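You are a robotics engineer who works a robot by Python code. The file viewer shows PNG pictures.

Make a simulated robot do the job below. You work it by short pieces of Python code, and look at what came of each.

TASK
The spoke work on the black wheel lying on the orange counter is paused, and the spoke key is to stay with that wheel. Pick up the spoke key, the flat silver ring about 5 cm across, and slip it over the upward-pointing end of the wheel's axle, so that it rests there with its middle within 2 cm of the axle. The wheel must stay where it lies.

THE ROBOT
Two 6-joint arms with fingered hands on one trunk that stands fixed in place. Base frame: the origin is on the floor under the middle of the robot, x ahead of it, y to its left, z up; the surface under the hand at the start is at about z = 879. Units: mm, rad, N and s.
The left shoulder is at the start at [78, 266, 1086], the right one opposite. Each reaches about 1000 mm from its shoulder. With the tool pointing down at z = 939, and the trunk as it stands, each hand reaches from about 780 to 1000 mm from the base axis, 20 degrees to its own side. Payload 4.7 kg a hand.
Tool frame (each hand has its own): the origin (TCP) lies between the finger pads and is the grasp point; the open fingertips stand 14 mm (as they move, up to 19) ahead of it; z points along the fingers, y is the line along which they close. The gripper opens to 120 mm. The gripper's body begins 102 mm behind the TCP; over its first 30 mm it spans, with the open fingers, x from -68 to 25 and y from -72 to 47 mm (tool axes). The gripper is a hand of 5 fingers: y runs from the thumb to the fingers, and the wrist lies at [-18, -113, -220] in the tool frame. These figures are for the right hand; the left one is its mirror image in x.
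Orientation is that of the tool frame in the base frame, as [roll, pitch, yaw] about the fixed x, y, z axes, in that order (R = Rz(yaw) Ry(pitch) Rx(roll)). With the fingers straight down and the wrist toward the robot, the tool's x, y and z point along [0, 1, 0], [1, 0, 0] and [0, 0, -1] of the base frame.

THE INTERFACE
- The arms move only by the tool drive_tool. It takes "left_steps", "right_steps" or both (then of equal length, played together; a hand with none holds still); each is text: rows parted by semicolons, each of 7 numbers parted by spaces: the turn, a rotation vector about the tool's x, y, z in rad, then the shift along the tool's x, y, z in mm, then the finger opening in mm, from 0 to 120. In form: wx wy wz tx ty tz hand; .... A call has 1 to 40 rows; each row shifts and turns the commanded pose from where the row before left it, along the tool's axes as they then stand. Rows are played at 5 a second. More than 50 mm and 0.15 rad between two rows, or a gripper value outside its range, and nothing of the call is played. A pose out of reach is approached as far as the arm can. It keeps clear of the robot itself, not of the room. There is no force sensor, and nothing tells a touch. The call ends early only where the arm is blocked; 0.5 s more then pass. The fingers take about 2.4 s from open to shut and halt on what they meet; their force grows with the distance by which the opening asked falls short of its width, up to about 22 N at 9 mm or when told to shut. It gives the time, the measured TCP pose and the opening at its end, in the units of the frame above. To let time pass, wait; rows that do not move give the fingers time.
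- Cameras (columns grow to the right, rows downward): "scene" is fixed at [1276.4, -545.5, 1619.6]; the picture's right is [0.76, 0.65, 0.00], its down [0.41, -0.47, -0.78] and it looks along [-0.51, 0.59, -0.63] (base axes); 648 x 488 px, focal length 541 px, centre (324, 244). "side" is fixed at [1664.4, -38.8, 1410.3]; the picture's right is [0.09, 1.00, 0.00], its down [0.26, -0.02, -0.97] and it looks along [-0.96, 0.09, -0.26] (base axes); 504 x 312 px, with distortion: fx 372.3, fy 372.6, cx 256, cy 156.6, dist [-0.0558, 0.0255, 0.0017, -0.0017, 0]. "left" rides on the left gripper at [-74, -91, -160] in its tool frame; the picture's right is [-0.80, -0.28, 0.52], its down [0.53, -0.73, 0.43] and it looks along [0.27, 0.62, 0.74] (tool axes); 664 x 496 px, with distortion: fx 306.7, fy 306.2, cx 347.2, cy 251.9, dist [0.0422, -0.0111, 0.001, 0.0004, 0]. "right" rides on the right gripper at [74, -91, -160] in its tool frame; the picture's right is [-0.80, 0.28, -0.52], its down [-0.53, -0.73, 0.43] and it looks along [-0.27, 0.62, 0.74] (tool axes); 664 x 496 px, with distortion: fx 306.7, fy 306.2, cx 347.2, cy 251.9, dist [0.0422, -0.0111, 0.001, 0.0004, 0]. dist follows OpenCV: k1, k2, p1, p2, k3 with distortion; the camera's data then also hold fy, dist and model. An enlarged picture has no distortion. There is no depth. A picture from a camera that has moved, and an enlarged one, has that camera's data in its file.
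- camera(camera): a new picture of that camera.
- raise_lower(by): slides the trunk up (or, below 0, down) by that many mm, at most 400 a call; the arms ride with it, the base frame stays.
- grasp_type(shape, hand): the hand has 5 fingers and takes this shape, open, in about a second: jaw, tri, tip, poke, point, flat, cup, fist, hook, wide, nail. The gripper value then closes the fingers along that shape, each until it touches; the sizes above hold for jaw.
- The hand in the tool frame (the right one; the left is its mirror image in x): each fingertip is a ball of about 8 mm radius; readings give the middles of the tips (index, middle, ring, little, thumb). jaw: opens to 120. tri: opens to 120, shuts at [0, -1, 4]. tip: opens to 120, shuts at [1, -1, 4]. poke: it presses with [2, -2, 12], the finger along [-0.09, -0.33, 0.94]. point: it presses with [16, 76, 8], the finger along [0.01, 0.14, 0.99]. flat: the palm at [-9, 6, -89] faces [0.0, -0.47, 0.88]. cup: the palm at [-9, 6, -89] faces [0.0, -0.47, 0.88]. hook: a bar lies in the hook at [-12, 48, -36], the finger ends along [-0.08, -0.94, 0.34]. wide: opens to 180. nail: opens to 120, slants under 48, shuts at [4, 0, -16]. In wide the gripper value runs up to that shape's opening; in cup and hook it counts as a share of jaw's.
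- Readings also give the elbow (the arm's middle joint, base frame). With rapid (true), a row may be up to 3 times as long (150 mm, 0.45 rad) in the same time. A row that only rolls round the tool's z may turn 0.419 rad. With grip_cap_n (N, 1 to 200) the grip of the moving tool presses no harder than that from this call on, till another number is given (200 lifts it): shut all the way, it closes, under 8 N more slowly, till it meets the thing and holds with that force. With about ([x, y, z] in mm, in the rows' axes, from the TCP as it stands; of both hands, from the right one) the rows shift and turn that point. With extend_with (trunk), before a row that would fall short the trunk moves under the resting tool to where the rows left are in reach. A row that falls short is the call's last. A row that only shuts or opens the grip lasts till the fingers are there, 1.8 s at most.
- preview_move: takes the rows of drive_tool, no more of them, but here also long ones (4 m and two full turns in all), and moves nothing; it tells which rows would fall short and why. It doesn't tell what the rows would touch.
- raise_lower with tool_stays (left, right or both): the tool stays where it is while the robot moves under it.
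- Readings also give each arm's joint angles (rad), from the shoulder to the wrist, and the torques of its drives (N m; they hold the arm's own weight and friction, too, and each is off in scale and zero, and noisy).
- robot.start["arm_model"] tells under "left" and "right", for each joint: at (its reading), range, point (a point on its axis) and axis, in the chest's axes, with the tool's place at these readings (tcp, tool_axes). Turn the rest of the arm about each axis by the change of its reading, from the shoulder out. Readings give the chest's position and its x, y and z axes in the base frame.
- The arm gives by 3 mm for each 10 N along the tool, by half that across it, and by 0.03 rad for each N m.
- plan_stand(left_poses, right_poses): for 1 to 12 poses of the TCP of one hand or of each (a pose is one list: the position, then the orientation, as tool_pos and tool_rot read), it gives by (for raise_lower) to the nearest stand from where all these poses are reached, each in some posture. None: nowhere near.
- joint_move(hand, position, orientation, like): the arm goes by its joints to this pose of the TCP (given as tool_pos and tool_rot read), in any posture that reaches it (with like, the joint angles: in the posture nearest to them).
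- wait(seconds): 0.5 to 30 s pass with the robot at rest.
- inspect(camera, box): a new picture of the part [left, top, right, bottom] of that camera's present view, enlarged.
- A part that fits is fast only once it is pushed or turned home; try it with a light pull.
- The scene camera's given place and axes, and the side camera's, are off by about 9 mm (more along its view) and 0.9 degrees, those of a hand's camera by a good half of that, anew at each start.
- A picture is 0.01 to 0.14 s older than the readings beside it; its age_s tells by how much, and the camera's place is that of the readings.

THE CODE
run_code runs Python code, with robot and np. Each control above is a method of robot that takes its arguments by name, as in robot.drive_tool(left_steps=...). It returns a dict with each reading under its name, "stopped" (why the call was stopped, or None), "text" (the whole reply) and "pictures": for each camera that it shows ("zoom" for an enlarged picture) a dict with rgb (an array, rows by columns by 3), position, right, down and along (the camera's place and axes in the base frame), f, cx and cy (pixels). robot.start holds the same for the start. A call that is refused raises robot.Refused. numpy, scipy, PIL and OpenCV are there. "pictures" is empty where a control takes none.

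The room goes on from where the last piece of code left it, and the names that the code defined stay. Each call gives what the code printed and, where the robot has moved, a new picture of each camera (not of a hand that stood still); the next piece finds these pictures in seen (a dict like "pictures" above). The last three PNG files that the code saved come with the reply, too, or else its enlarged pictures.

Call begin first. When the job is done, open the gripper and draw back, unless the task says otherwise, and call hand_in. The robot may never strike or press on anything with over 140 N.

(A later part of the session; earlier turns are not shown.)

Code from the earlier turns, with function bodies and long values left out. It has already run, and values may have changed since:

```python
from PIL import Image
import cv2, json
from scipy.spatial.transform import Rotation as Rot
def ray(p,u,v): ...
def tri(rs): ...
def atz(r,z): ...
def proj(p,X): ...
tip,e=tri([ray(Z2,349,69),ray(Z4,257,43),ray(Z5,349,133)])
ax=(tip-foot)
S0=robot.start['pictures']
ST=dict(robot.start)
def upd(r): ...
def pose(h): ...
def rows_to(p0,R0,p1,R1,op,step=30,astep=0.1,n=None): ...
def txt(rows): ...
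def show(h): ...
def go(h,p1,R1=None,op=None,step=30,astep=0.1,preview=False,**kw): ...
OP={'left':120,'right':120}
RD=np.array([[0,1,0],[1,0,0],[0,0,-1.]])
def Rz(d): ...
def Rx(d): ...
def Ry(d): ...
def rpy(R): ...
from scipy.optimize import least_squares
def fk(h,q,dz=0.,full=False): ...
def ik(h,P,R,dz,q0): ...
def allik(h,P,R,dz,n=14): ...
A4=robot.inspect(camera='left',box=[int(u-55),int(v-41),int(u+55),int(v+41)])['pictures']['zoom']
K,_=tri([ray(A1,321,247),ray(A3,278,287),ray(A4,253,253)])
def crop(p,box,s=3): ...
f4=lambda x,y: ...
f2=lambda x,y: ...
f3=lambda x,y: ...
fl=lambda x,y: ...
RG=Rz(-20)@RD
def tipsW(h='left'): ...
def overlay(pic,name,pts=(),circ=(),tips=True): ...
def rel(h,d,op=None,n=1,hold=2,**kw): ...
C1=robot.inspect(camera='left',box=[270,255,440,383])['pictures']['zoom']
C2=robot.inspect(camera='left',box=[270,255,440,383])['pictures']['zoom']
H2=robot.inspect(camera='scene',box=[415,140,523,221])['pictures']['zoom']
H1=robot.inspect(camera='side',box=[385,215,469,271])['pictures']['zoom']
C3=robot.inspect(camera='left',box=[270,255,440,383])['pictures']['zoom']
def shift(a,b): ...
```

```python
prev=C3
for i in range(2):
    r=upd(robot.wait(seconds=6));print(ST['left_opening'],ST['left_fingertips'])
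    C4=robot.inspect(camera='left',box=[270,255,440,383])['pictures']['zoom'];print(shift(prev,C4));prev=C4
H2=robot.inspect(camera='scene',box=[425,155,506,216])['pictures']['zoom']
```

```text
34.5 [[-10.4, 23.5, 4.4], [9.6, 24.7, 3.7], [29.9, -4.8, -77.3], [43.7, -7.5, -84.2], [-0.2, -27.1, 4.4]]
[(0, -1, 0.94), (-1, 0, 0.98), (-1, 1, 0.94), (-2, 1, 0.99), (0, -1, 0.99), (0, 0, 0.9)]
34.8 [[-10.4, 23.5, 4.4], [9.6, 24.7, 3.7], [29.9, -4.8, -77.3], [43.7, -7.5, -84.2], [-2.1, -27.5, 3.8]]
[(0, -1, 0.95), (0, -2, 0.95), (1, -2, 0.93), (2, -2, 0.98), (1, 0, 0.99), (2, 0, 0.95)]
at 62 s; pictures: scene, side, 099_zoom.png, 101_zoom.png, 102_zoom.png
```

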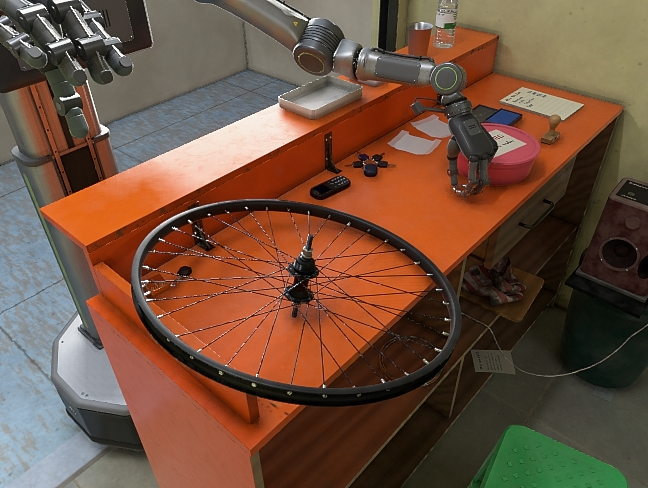

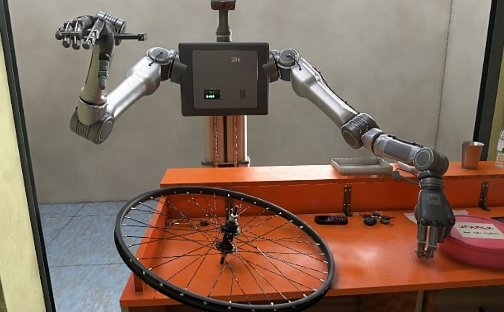

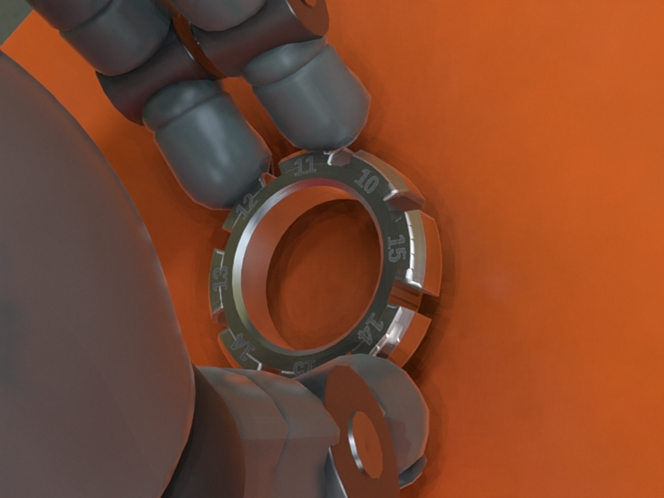

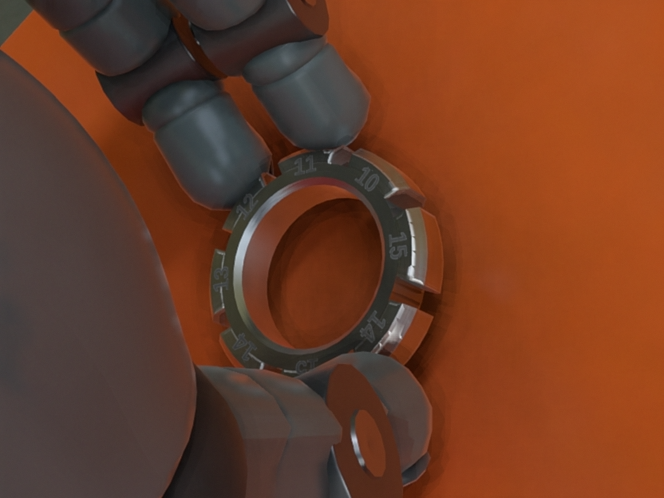

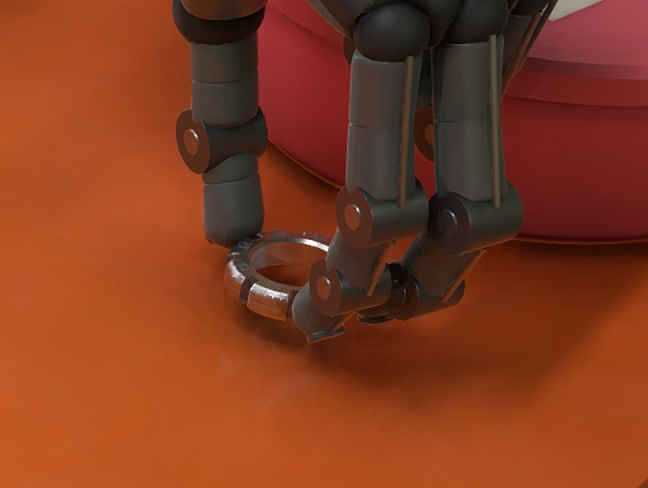

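```python
numA4=[(274,116),(367,189),(395,305),(330,387),(131,305),(112,200),(170,124)]
OBJ=np.array([atz(ray(A4,*p),890.5) for p in numA4]);cA=atz(ray(A4,253,253),890.5);OBJ=OBJ-cA
print(np.linalg.norm(OBJ,axis=1))
numC=[(306,166),(367,180),(398,246),(379,325),(244,347),(223,281),(247,207)]
p,R=pose('left')
def res(x):
    Q=Rot.from_rotvec(x[3:]).as_matrix()
    return np.concatenate([proj(C4,x[:3]+Q@o)-np.array(u) for o,u in zip(OBJ,numC)])
s=least_squares(res,np.r_[p+[0,0,-3],0,0,0]);Q=Rot.from_rotvec(s.x[3:]).as_matrix()
print(s.x[:3],np.degrees(s.x[3:]),np.abs(s.fun).max())
RC=R.T@(s.x[:3]-p);RN=R.T@Q[:,2];print('ring top centre in tool',RC,'normal',RN)
rel('left',[0,-12,80],n=10,hold=0)
rel('left',[0,-40,110],n=9,hold=2)
C5=robot.inspect(camera='left',box=[270,255,440,383])['pictures']['zoom'];print(shift(C4,C5))
```

```text
[17.09 16.37 16.14 16.03 17.   17.48 17.26]
[790.45 522.16 901.44] [ 0.5  -1.41  4.34] 3.4483599389316737
ring top centre in tool [ 0.34 -2.72  3.37] normal [-0.02 -0.02 -1.  ]
[792.7, 509.9, 985.1] [-3.139, 0.0, 1.221] 34.8 [27.74, 18.7, -1.49, 7.98, 0.68, 0.9, -0.14] None
[792.7, 468.7, 1095.7] [-3.139, 0.0, 1.221] 24.3 [26.6, 17.84, -1.03, 7.22, 0.53, 0.99, -0.1] None
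[(-12, 4, 0.39), (3, 16, 0.3), (11, -4, 0.31), (-3, 17, 0.38), (-16, -21, 0.35), (-9, -23, 0.25)]
at 66 s; pictures: scene, left, side, 106_zoom.png
```

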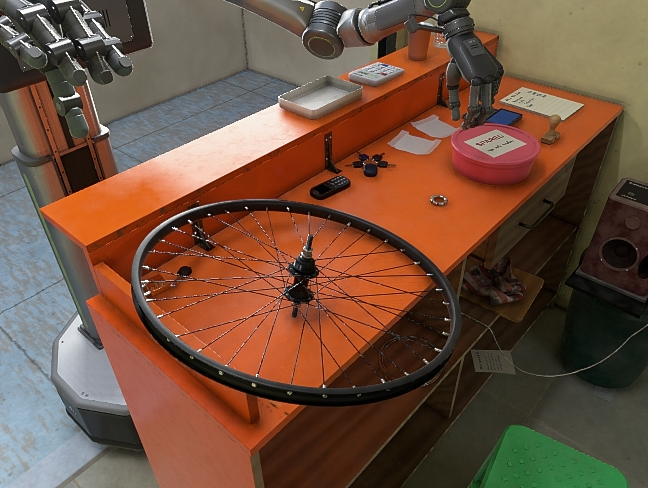

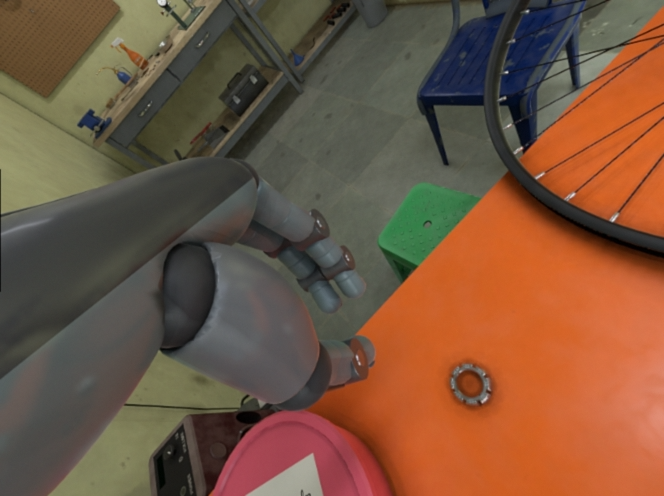

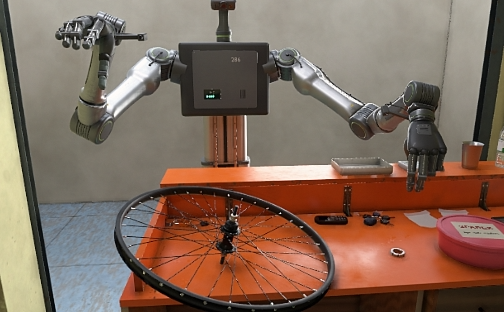

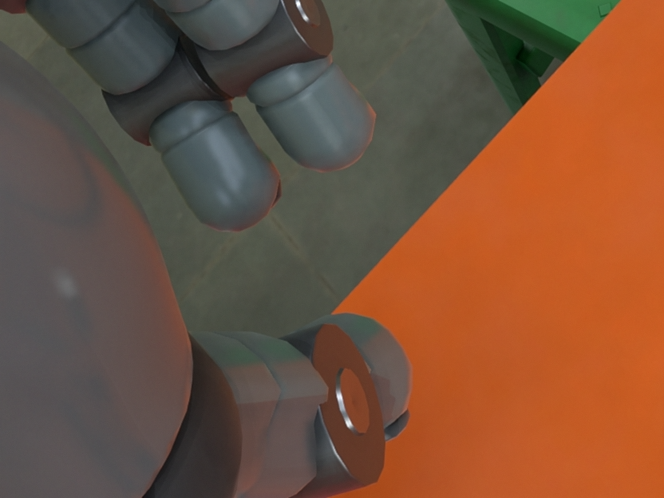

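```python
L5=seen['left']
K2=atz(ray(L5,470,383),890.5);print(K2)
r=upd(robot.grasp_type(shape='nail',hand='left'));print(ST['left_opening'],ST['left_fingertips'])
go('left',[K2[0],K2[1],960],RG,op=60,step=20)
ims=[]
def grip(op,n=4,**kw):
    r=upd(robot.drive_tool(left_steps='; '.join(['0 0 0 0 0 0 %.1f'%op]*n),**kw));OP['left']=op
    print(op,ST['left_opening'],ST['left_fingertips'],ST['left_tool_pos'],ST['left_joint torques'])
for op in (54,48,42,36,28):
    grip(op)
    u,v=proj(S0['scene'],pose('left')[0]);u+=4;v+=2
    a=robot.inspect(camera='scene',box=[int(u-40),int(v-42),int(u+40),int(v+18)])['pictures']['zoom']['rgb']
    b=robot.inspect(camera='left',box=[270,255,440,383])['pictures']['zoom']['rgb']
    ims.append(np.vstack([cv2.resize(a,(400,300)),cv2.resize(b,(400,300))]))
Image.fromarray(np.hstack(ims)).save('nail.png')
```

```text
[762.77 461.42 890.5 ]
112.3 [[-1.5, 64.8, 4.3], [10.8, -3.7, -52.7], [30.3, -8.2, -66.3], [42.8, -10.1, -73.4], [0.3, -67.6, 2.9]]
left [762.0, 459.4, 960.7] [-3.139, 0.0, 1.221] open 60.1 elbow [334.0, 485.4, 1123.7] q [0.588, 0.616, 0.0, 1.215, 0.82, -1.236, -0.391] stopped None
54 53.9 [[0.1, 34.4, -10.0], [9.6, -3.6, -55.1], [29.3, -9.0, -66.7], [42.8, -10.1, -73.4], [-0.1, -35.6, -11.4]] [762.0, 459.4, 960.7] [24.82, 16.93, -0.89, 8.18, 0.42, 1.1, -0.14]
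48 48.4 [[-2.6, 32.2, -15.2], [9.6, -3.6, -55.1], [29.9, -7.7, -65.7], [43.0, -10.0, -74.3], [-2.1, -33.4, -15.6]] [761.9, 459.4, 960.7] [24.87, 17.11, -0.68, 8.63, 0.51, 1.03, -0.11]
42 42.5 [[-1.0, 28.9, -15.2], [10.8, -4.7, -55.5], [29.3, -8.2, -66.1], [43.1, -10.2, -73.6], [-1.7, -29.6, -16.7]] [761.9, 459.4, 960.7] [24.65, 16.73, -0.98, 8.19, 0.5, 1.11, -0.07]
36 36.0 [[-1.4, 26.8, -14.6], [10.8, -4.7, -55.5], [29.3, -8.2, -66.1], [42.8, -10.1, -73.5], [-1.9, -28.2, -15.9]] [761.9, 459.4, 960.7] [24.92, 16.46, -0.88, 8.0, 0.47, 1.09, -0.15]
28 27.9 [[-2.6, 23.6, -15.9], [10.6, -4.4, -55.2], [29.2, -7.4, -65.6], [42.8, -10.1, -73.5], [-1.9, -23.0, -17.6]] [761.9, 459.4, 960.7] [24.6, 16.55, -0.62, 7.92, 0.44, 1.17, -0.19]
at 76 s; pictures: scene, left, side, nail.png
```

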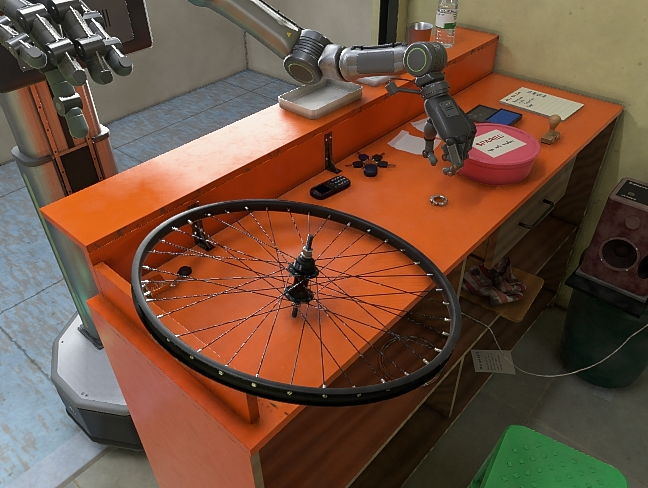

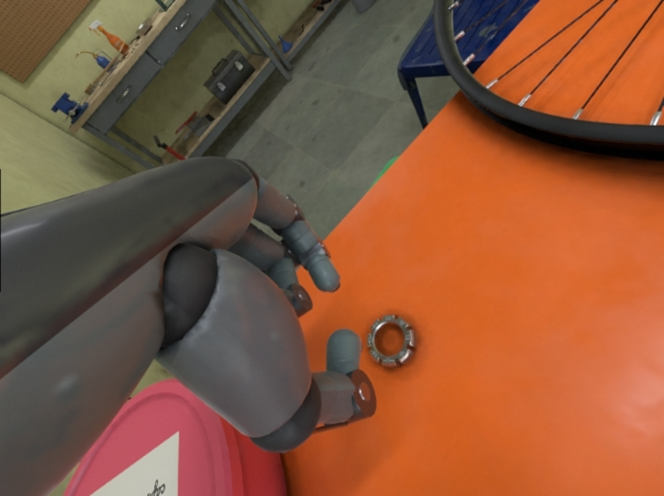

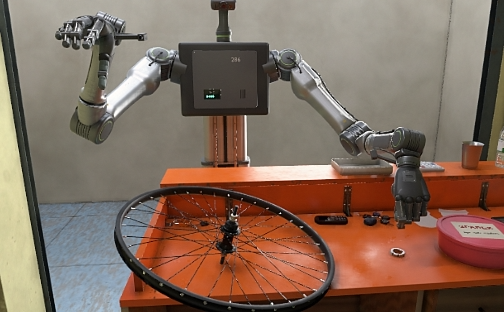

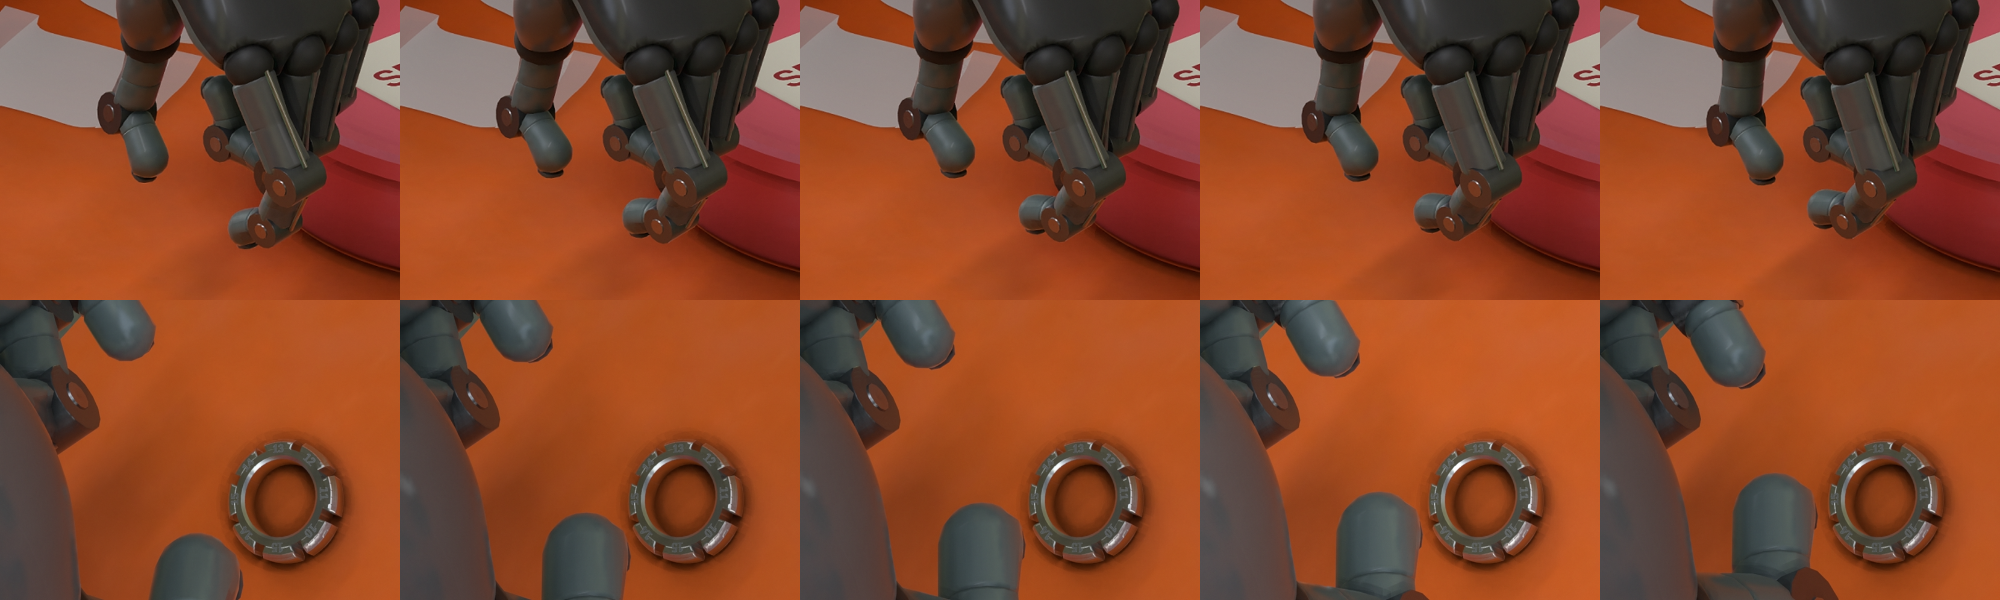

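```python
grip(49,n=3)
go('left',[763,461,905],RG,op=49,step=15)
rel('left',[0,0,0],hold=2);print(ST['left_fingertips'])
D1=robot.inspect(camera='left',box=[270,260,440,388])['pictures']['zoom']
def tipsW(h='left'):
    p,R=pose(h);return [p+R@np.array(t) for t in ST[h+'_fingertips']]
overlay(D1,'c1.png',[K2],[(K2,[0,0,1],14.5)])
H2=robot.inspect(camera='scene',box=[398,160,479,221])['pictures']['zoom'];overlay(H2,'h2.png',tips=False)
```

```text
49 49.4 [[-1.1, 33.1, -14.2], [9.9, -3.5, -56.0], [29.2, -7.4, -65.6], [42.8, -10.1, -73.5], [-0.2, -34.3, -15.4]] [761.9, 459.4, 960.7] [24.29, 16.23, -1.01, 8.47, 0.49, 1.12, -0.1]
left [761.6, 463.0, 902.7] [-3.139, 0.0, 1.221] open 49.3 elbow [332.7, 471.5, 1110.8] q [0.576, 0.571, 0.0, 1.082, 0.819, -1.121, -0.489] stopped None
[761.5, 462.8, 902.8] [-3.139, 0.0, 1.221] 49.3 [24.74, 15.85, -0.43, 8.84, 0.51, 1.11, -0.16] None
[[-1.1, 33.1, -14.2], [9.9, -3.5, -56.0], [29.2, -7.4, -65.6], [42.8, -10.1, -73.5], [-0.2, -34.3, -15.4]]
at 80 s; pictures: scene, left, side, c1.png, h2.png
```

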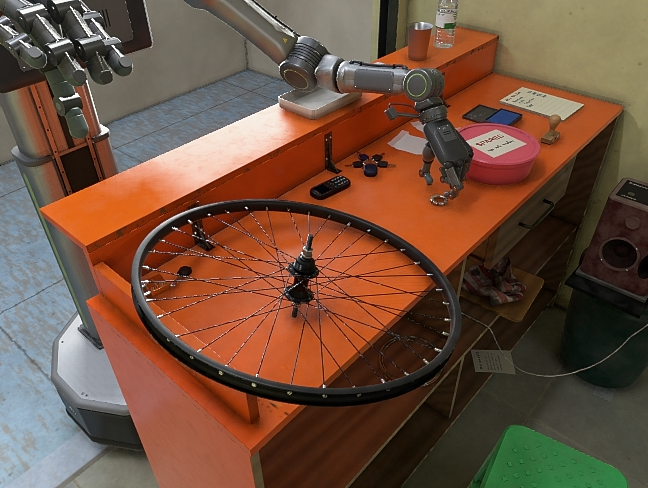

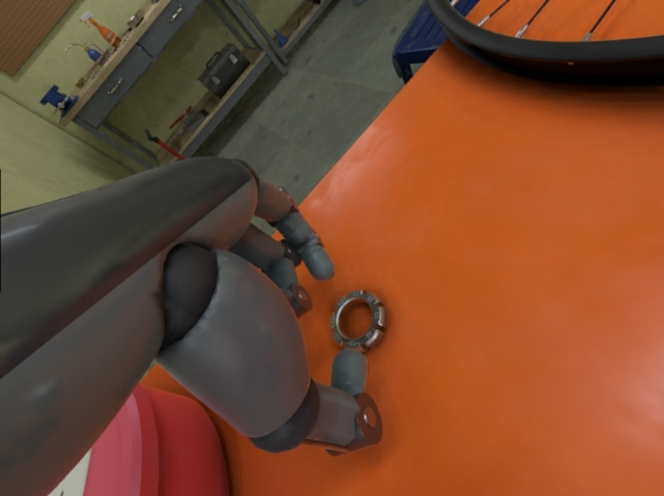

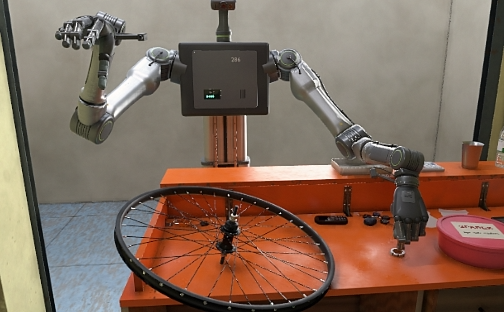

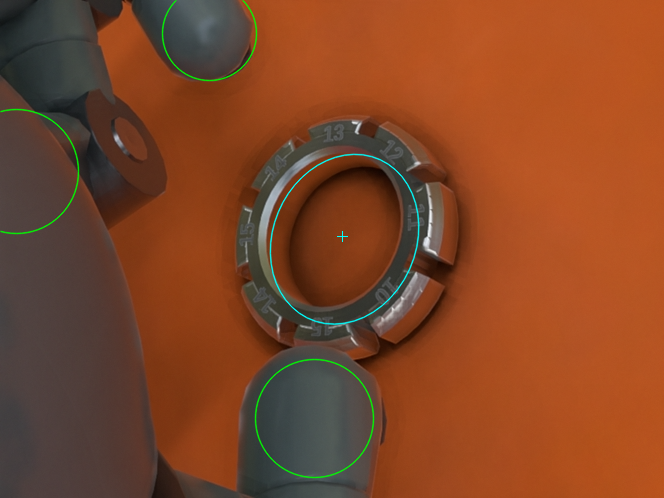

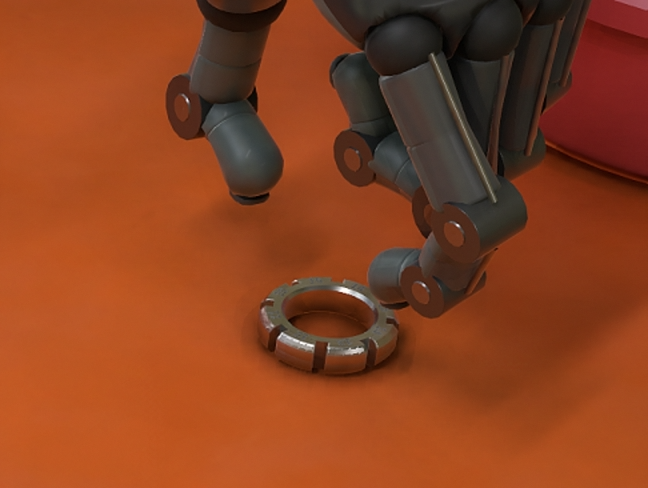

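```python
Ka=atz(ray(D1,331,229),890.5);Kb=atz(ray(D1,336,225),890.5);print(Ka,Kb)
for u in ((367,128),(425,175),(432,268),(367,335),(285,330),(243,275),(250,200),(298,143)):
    X=atz(ray(D1,*u),889)-Ka;print(round(np.degrees(np.arctan2(X[1],X[0]))),end=' ')
print()
r=upd(robot.raise_lower(by=40,tool_stays='both'));show('left');print(ST['trunk travel left (down, up)'])
KK=(Ka+Kb)/2
p,R=pose('left');mid=R@np.array([-1.2,0.2,0])
tgt=np.array([KK[0]-mid[0],KK[1]-mid[1],889]);print(tgt)
rel('left',tgt-p,n=3,hold=3)
D2=robot.inspect(camera='left',box=[270,260,440,388])['pictures']['zoom']
overlay(D2,'c1.png',[KK],[(KK,[0,0,1],14.5)])
H2=robot.inspect(camera='scene',box=[398,160,479,221])['pictures']['zoom'];overlay(H2,'h2.png',tips=False)
H1=robot.inspect(camera='side',box=[357,217,441,269])['pictures']['zoom'];overlay(H1,'h1.png',tips=False)
```

```text
[765.3  462.02 890.5 ] [765.09 460.91 890.5 ]
-60 -108 -156 158 108 65 25 -16 
left [761.7, 463.1, 902.6] [-3.139, 0.0, 1.221] open 49.3 elbow [334.1, 459.9, 1145.5] q [0.576, 0.541, 0.0, 0.976, 0.827, -1.037, -0.565] stopped None
[-904.0, 36.0]
[765.42 462.67 889.  ]
[767.1, 462.5, 889.5] [-3.139, 0.0, 1.221] 49.3 [25.65, 16.41, -0.75, 8.47, 0.63, 1.02, -0.08] None
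at 82 s; pictures: scene, left, side, c1.png, h2.png, h1.png
```

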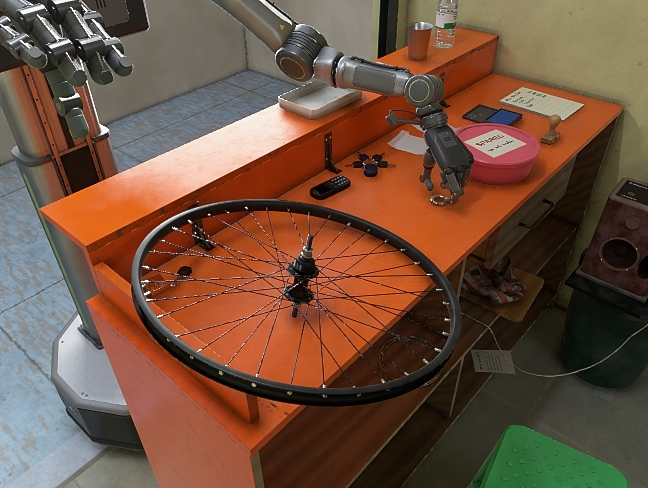

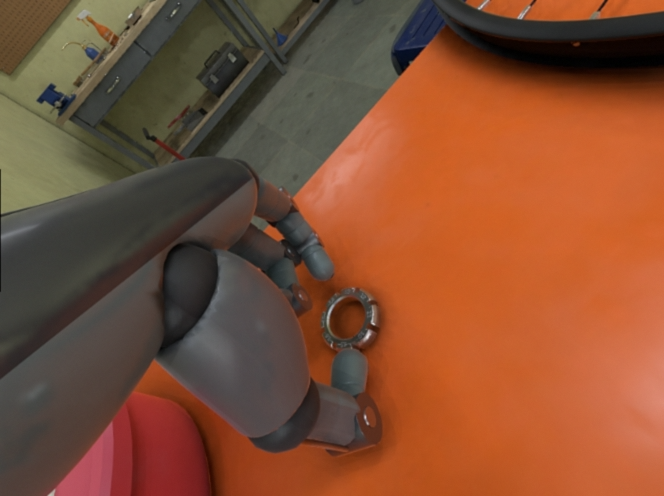

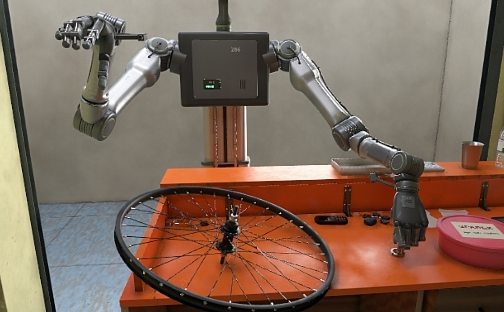

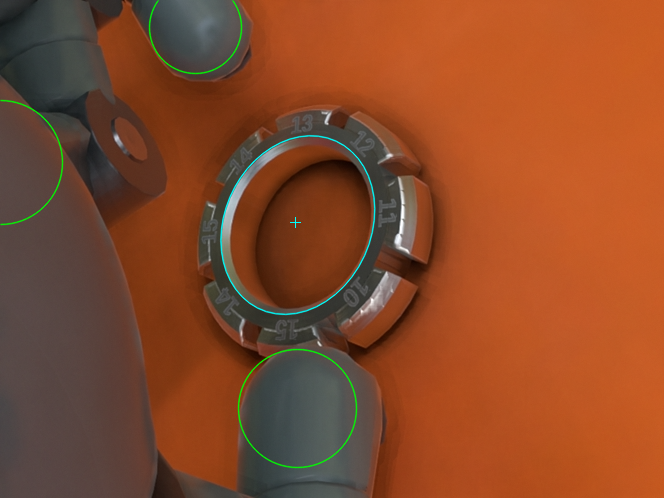

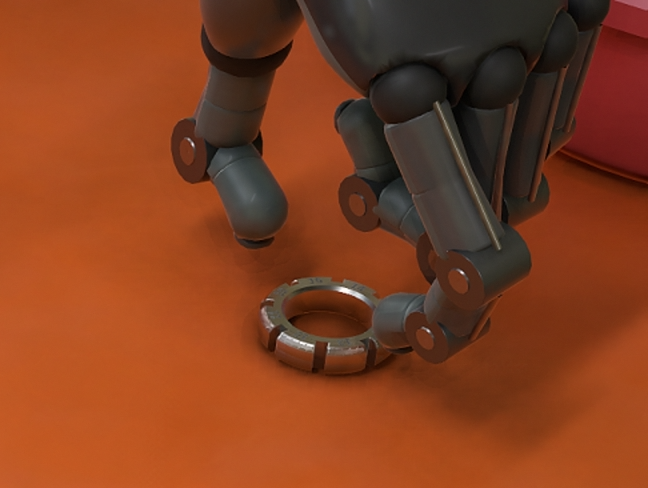

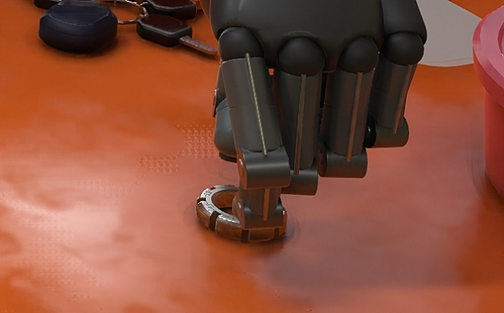

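```python
p,R=pose('left')
zc=D2['position'][2]-160   # TCP height as that picture has it
I=atz(ray(D2,203,35),zc+14.5);T=atz(ray(D2,309,418),zc+15.5);C=atz(ray(D2,298,225),890.5)
print(zc,'index',R.T@(I-C),'thumb',R.T@(T-C))
print('cam in tool',[ (R.T@(X['position']-p)).round(1) for X in (D2,)])
```

```text
889.3 index [ -0.16  32.81 -13.39] thumb [  0.55 -33.99 -14.21]
cam in tool [array([ -75.2,  -92.1, -159.6])]
at 82 s; pictures: none, as the robot has not moved
```

```python
rel('left',[0,0,-10],n=4,hold=3)
for i in range(5):
    rel('left',[0,0,-1.5]);print('   ',ST['left_fingertips'][0],ST['left_fingertips'][4])
    if ST['left_joint torques'][0]<23.8 and ST['left_joint torques'][3]<7.6: break
D2=robot.inspect(camera='left',box=[260,260,430,388])['pictures']['zoom']
H2=robot.inspect(camera='scene',box=[398,160,479,221])['pictures']['zoom']
H1=robot.inspect(camera='side',box=[357,217,441,269])['pictures']['zoom']
```

```text
[766.6, 461.9, 880.6] [-3.139, 0.0, 1.221] 49.3 [24.77, 15.19, -1.29, 8.7, 0.6, 1.04, -0.11] None
[767.1, 461.6, 879.6] [-3.139, 0.0, 1.221] 49.3 [24.71, 14.86, -0.58, 8.45, 0.61, 0.91, -0.08] None
    [-1.1, 33.1, -14.2] [-0.2, -34.3, -15.4]
[766.5, 463.0, 877.2] [-3.139, 0.0, 1.221] 49.3 [25.13, 14.91, -0.5, 9.24, 0.65, 0.84, -0.12] None
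    [-1.1, 33.1, -14.2] [-0.2, -34.3, -15.4]
[767.8, 462.2, 875.2] [-3.139, 0.0, 1.221] 49.3 [24.6, 15.3, -0.73, 9.46, 0.61, 0.98, -0.14] None
    [-1.1, 33.1, -14.2] [-0.2, -34.3, -15.4]
[765.5, 461.9, 872.8] [-3.141, 0.0, 1.221] 48.9 [24.72, 15.02, -1.26, 8.79, 0.47, 0.65, -0.17] None
    [-1.1, 32.8, -15.6] [-0.2, -34.3, -15.4]
[765.8, 461.9, 872.9] [3.137, 0.0, 1.222] 48.9 [22.64, 14.85, -1.09, 8.2, 0.49, 0.68, -0.24] None
    [-0.3, 31.8, -14.6] [-0.2, -34.3, -15.4]
at 88 s; pictures: scene, left, side, 144_zoom.png, 145_zoom.png, 146_zoom.png
```

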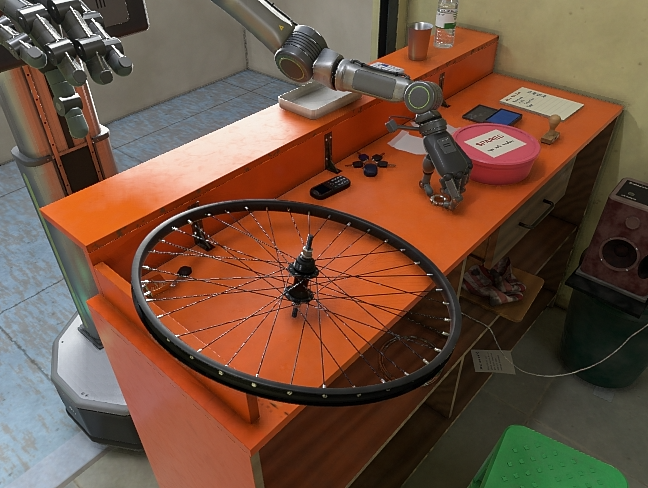

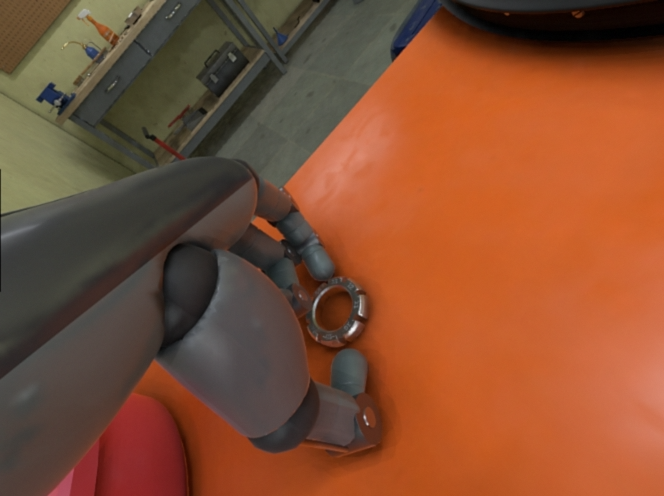

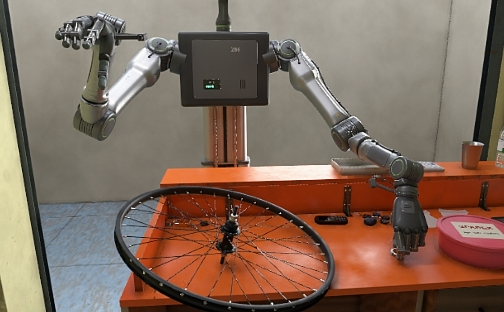

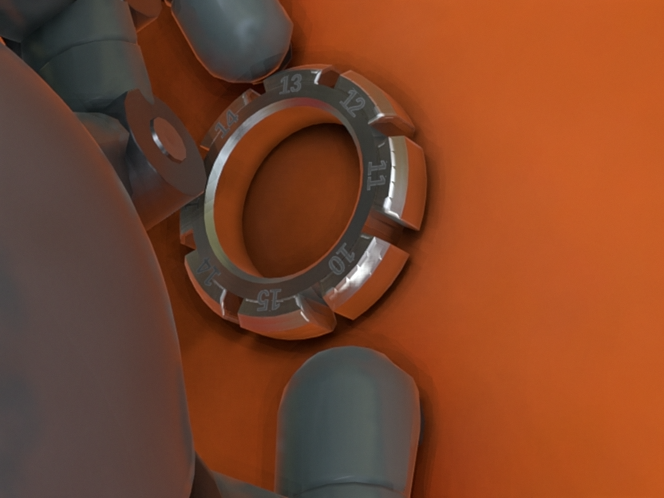

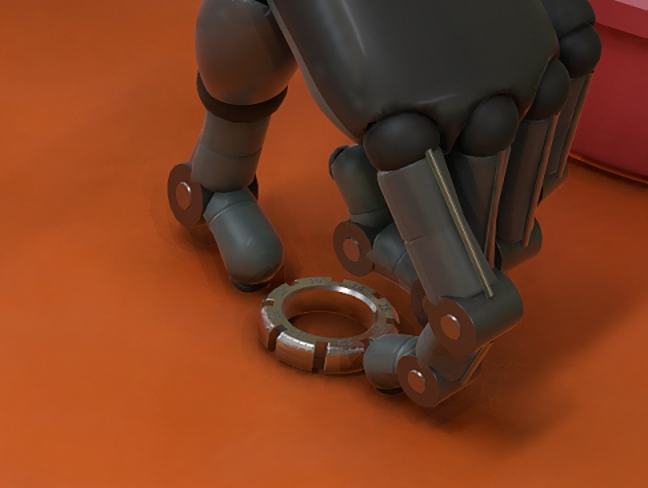

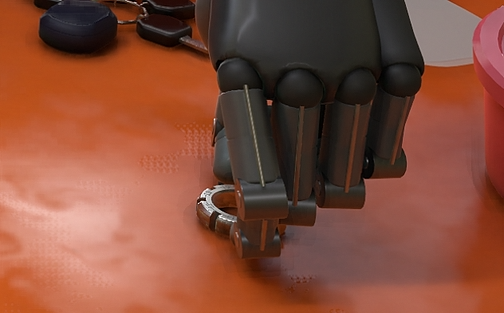

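```python
rel('left',[0,0,-0.8],hold=1)
grip(0,n=2,grip_cap_n=6)
r=upd(robot.wait(seconds=1));print(ST['left_opening'],ST['left_fingertips'],ST['left_joint torques'])
E1=robot.inspect(camera='left',box=[260,260,430,388])['pictures']['zoom']
H2=robot.inspect(camera='scene',box=[398,160,479,221])['pictures']['zoom']
H1=robot.inspect(camera='side',box=[357,217,441,269])['pictures']['zoom']
```

```text
[765.2, 461.8, 872.8] [3.135, 0.0, 1.222] 48.9 [22.35, 13.88, -0.95, 7.38, 0.59, 0.68, -0.2] None
0 38.3 [[-1.6, 27.0, -15.3], [10.5, -4.4, -56.9], [29.5, -7.8, -67.1], [42.9, -10.6, -75.7], [-2.2, -28.9, -16.9]] [766.1, 461.9, 872.5] [22.83, 14.78, -0.9, 7.29, 0.38, 0.52, -0.19]
37.2 [[-1.6, 27.0, -15.3], [10.1, -3.2, -68.8], [29.9, -7.3, -77.4], [43.1, -7.9, -83.1], [-2.1, -27.8, -16.4]] [23.19, 15.13, -1.27, 7.51, 0.39, 0.59, -0.27]
at 91 s; pictures: scene, left, side, 151_zoom.png, 152_zoom.png, 153_zoom.png
```

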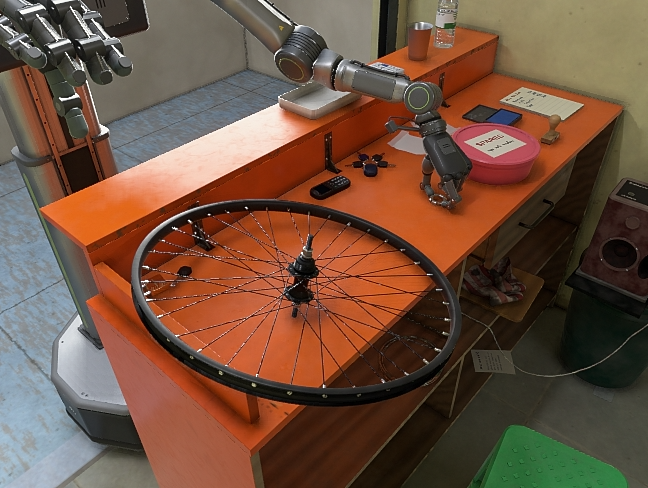

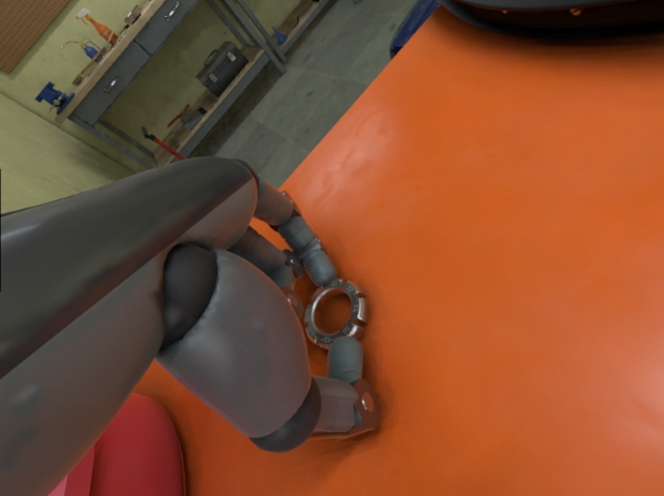

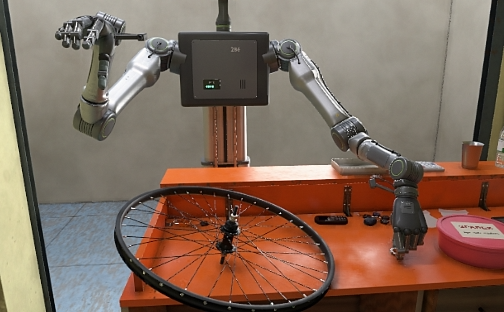

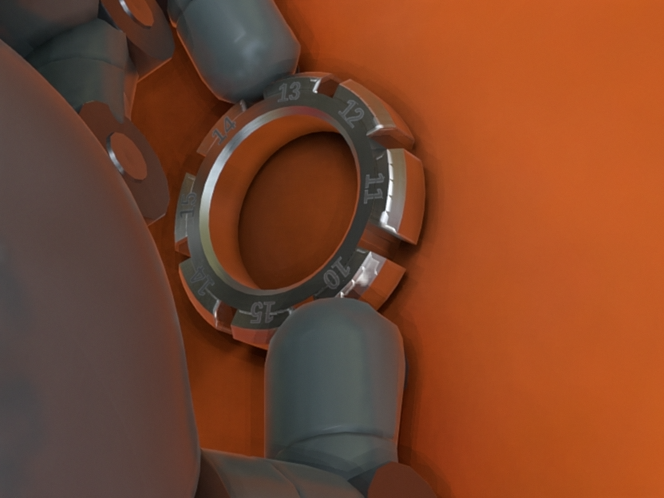

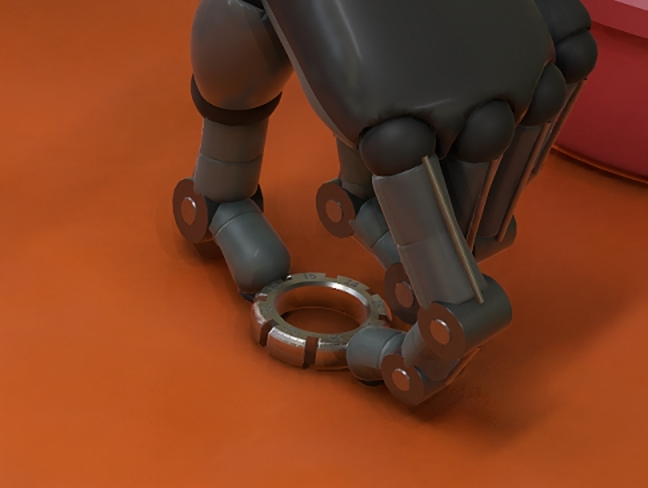

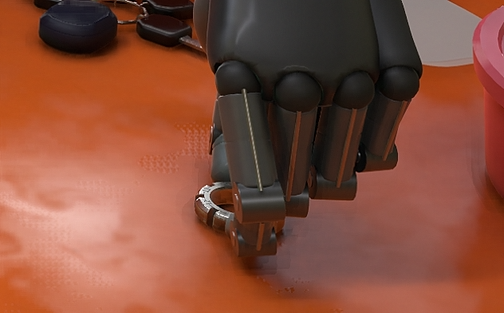

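```python
PTS=[(289,92),(352,113),(374,186),(336,272),(263,312),(202,280),(187,206),(222,130)]
def shift(a,b,pts=None):
    ga=cv2.cvtColor(a['rgb'],cv2.COLOR_RGB2GRAY);gb=cv2.cvtColor(b['rgb'],cv2.COLOR_RGB2GRAY)
    out=[]
    for (x,y) in (pts or PTS):
        t=ga[y-14:y+14,x-14:x+14];s=gb[y-44:y+44,x-44:x+44]
        m=cv2.matchTemplate(s,t,cv2.TM_CCOEFF_NORMED);_,mx,_,l=cv2.minMaxLoc(m);out.append((l[0]-30,l[1]-30,round(mx,2)))
    return out
def look(): return robot.inspect(camera='left',box=[260,260,430,388])['pictures']['zoom']
rel('left',[0,0,18],n=3,hold=5);print(ST['left_fingertips'])
E2=look();print(shift(E1,E2))
p,R=pose('left')
rows=[]
for d in ([0,-15,0],[0,-15,0],[0,0,0],[0,0,12],[0,0,-12],[0,0,0],[-15,0,0],[15,0,0],[0,0,0],[0,15,0],[0,15,0],[0,0,0],[0,0,0]):
    rows.append([0,0,0]+list(R.T@np.array(d,float))+[0])
r=upd(robot.drive_tool(left_steps=txt(rows)));show('left')
r=upd(robot.wait(seconds=4));print(ST['left_opening'],ST['left_fingertips'])
E3=look();print(shift(E2,E3))
H2=robot.inspect(camera='scene',box=[398,160,479,221])['pictures']['zoom']
```

```text
[766.4, 462.5, 889.3] [3.139, 0.0, 1.222] 37.0 [25.29, 16.04, -0.45, 8.59, 0.71, 0.95, -0.19] None
[[-2.6, 27.1, -15.5], [10.2, -3.1, -70.0], [29.5, -6.2, -78.1], [43.1, -7.3, -83.7], [-2.1, -27.8, -16.4]]
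[(1, 1, 0.97), (0, 1, 0.92), (0, 1, 0.92), (0, 0, 0.9), (1, 0, 0.96), (1, 0, 0.86), (2, -4, 0.63), (29, 3, 0.54)]
left [766.8, 462.2, 889.8] [3.139, 0.0, 1.222] open 37.0 elbow [342.0, 454.0, 1143.7] q [0.588, 0.529, 0.0, 0.92, 0.838, -1.002, -0.6] stopped None
37.0 [[-2.6, 27.1, -15.5], [10.2, -3.1, -70.0], [29.5, -6.2, -78.1], [43.1, -7.3, -83.7], [-1.8, -27.0, -17.5]]
[(0, 0, 0.99), (0, 0, 0.99), (0, 0, 0.99), (0, 0, 0.99), (0, 0, 0.99), (0, 0, 1.0), (0, 0, 0.99), (0, 0, 0.99)]
at 100 s; pictures: scene, left, side, 156_zoom.png, 159_zoom.png, 160_zoom.png
```

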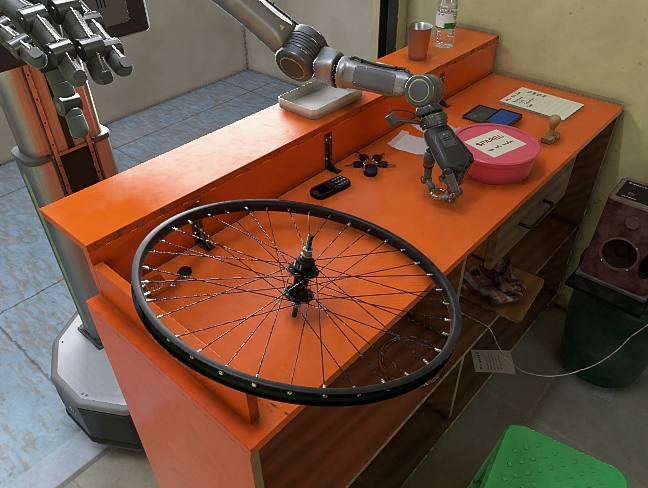

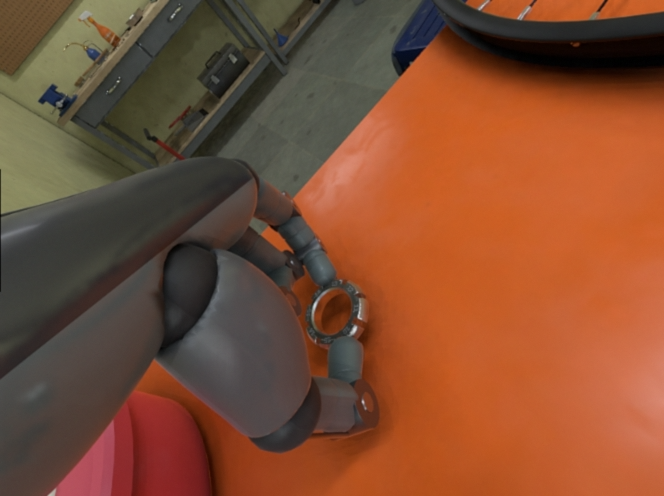

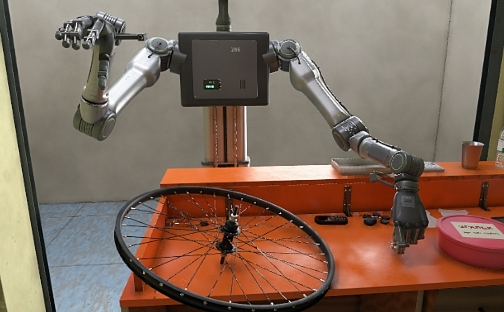

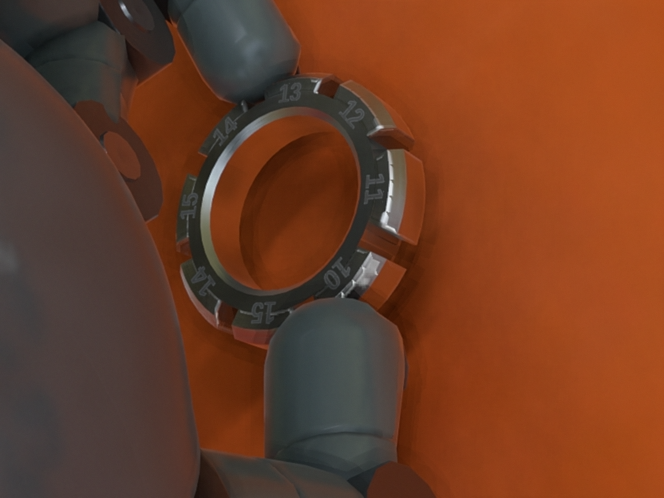

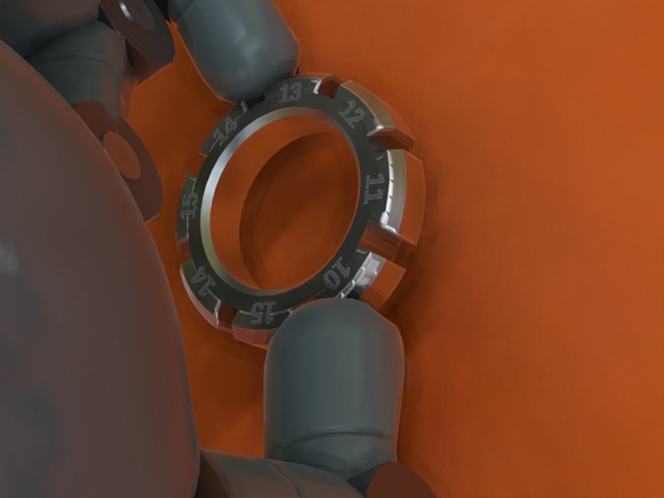

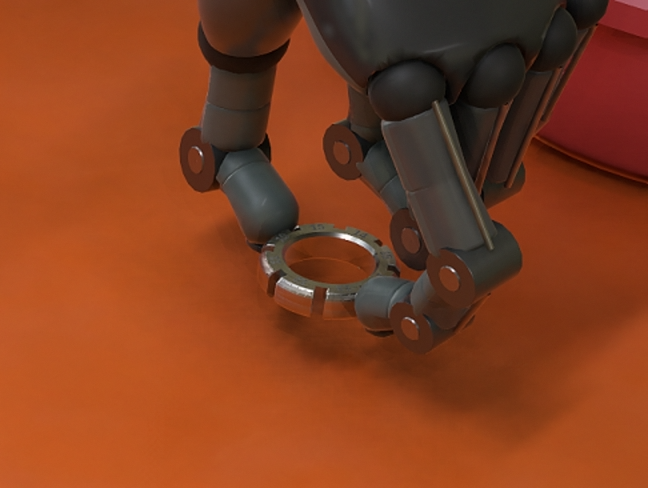

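```python
p,R=pose('left')
numE=[(374,187),(336,273),(264,313),(203,280),(224,129),(290,93),(352,114)]
def res(x):
    Q=Rot.from_rotvec(x[3:]).as_matrix()
    return np.concatenate([proj(E3,x[:3]+Q@o)-np.array(u) for o,u in zip(OBJ,numE)])
s=least_squares(res,np.r_[p+[0,0,18],0,0,-1.5]);Q=Rot.from_rotvec(s.x[3:]).as_matrix()
RC=R.T@(s.x[:3]-E3['position'])+[-74,-91,-160];RN=R.T@Q[:,2];print('ring top centre in tool',RC,'normal',RN,np.abs(s.fun).max())
AX=ax/np.linalg.norm(ax)
RP=Rx(-14.6)@Rz(-10)@RD
rel('left',[0,0,64],n=8,hold=1)
print(shift(E3,look()))
p,R=pose('left')
P1=np.array([760,330,1000.]);P2=np.array([760,200,1090.]);P3=tip+AX*50
for P,RR in ((P1,R),(P2,RP),(P3,RP),(tip-AX*45,RP)):
    q,e=ik('left',P,RR,340,ST['left_joint angles']);print(P,q,round(e,1),fk('left',q,340,True)[2][3])
```

```text
ring top centre in tool [ -0.63  -3.36 -18.71] normal [ 0.    0.01 -1.  ] 1.513128826977379
[764.5, 461.6, 952.3] [3.139, -0.001, 1.222] 37.0 [25.93, 17.06, -0.5, 8.6, 0.65, 1.01, -0.11] None
[(0, 0, 0.99), (0, 0, 0.98), (0, 0, 0.99), (0, 0, 0.96), (0, 0, 0.99), (0, 0, 0.92), (20, 0, 0.39), (0, 0, 0.43)]
[ 760.  330. 1000.] [ 0.59  0.4   0.    1.39  0.56 -1.34 -0.23] 0.0 [ 347.23  406.56 1120.97]
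[ 760.  200. 1090.] [ 0.67  0.27  0.    1.57  0.5  -1.49  0.19] 0.0 [ 375.8   345.06 1124.76]
[ 773.4    10.59 1087.02] [ 0.78 -0.1   0.    1.42  0.14 -1.44  0.23] 0.0 [ 387.07  182.96 1136.78]
[771.05 -13.39 995.13] [ 0.71 -0.16  0.    1.26  0.08 -1.21  0.18] 0.0 [ 357.83  164.91 1114.82]
at 102 s; pictures: scene, left, side, 163_zoom.png
```

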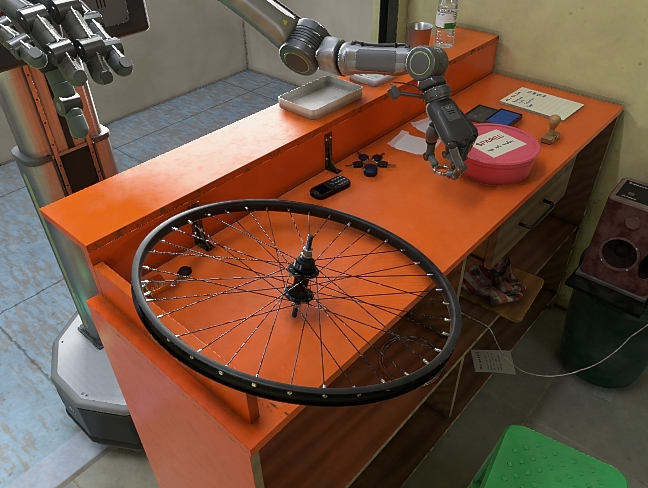

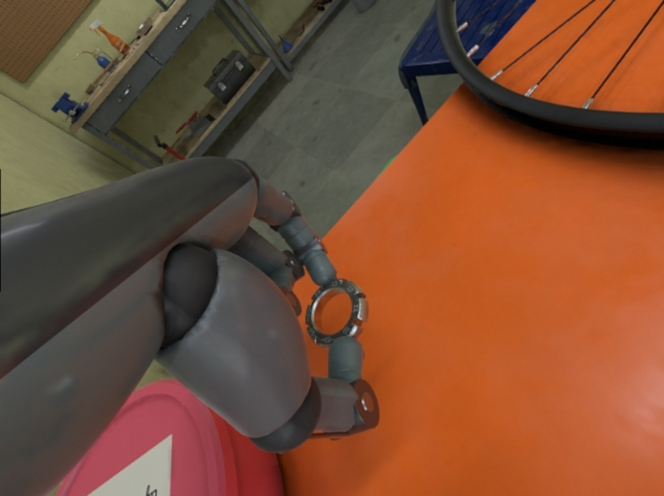

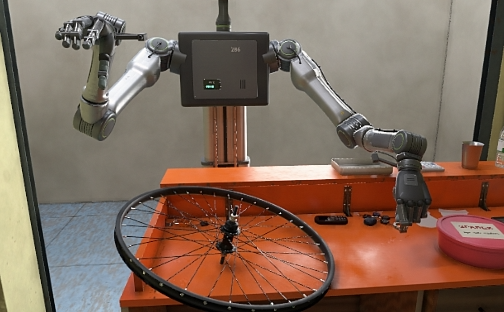

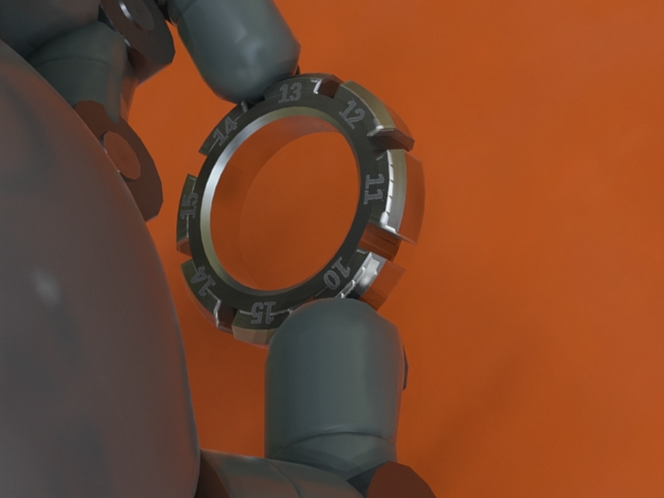

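```python
go('left',[755,300,1030],Rx(-7)@Rz(-15)@RD,op=0,step=12)
print(shift(E3,look())[:6])
if ST['left_opening']>33:
    go('left',[740,90,1085],RP,op=0,step=12)
    rel('left',[0,0,0],hold=2)
    print(shift(E3,look())[:6])
    F1=robot.camera(camera='left')['pictures']['left']
    u,v=proj(F1,tip-AX*35);print(u,v)
    G1=robot.inspect(camera='left',box=[int(u-70),int(v-52),int(u+70),int(v+52)])['pictures']['zoom']
    overlay(G1,'g1.png',[tip,tip-AX*30,tip-AX*60],tips=False)
```

```text
left [758.2, 300.0, 1030.9] [3.113, 0.117, 1.31] open 37.0 elbow [345.6, 406.1, 1126.8] q [0.593, 0.401, 0.0, 1.482, 0.6, -1.384, -0.044] stopped None
[(0, 0, 0.96), (0, 0, 0.97), (0, 0, 0.96), (0, 0, 0.86), (0, 0, 0.97), (0, 0, 0.86)]
left [737.8, 91.1, 1086.0] [3.096, 0.255, 1.382] open 37.0 elbow [363.5, 244.5, 1109.4] q [0.661, 0.026, 0.0, 1.653, 0.272, -1.56, 0.201] stopped None
[737.7, 91.2, 1085.9] [3.096, 0.255, 1.382] 37.0 [25.62, 2.49, -1.21, 8.5, 0.23, 1.29, -0.13] None
[(0, 0, 0.94), (0, 0, 0.93), (0, 0, 0.93), (0, 0, 0.83), (0, 0, 0.93), (0, 0, 0.82)]
453.7710490895033 267.2927900089217
at 111 s; pictures: scene, left, side, g1.png
```

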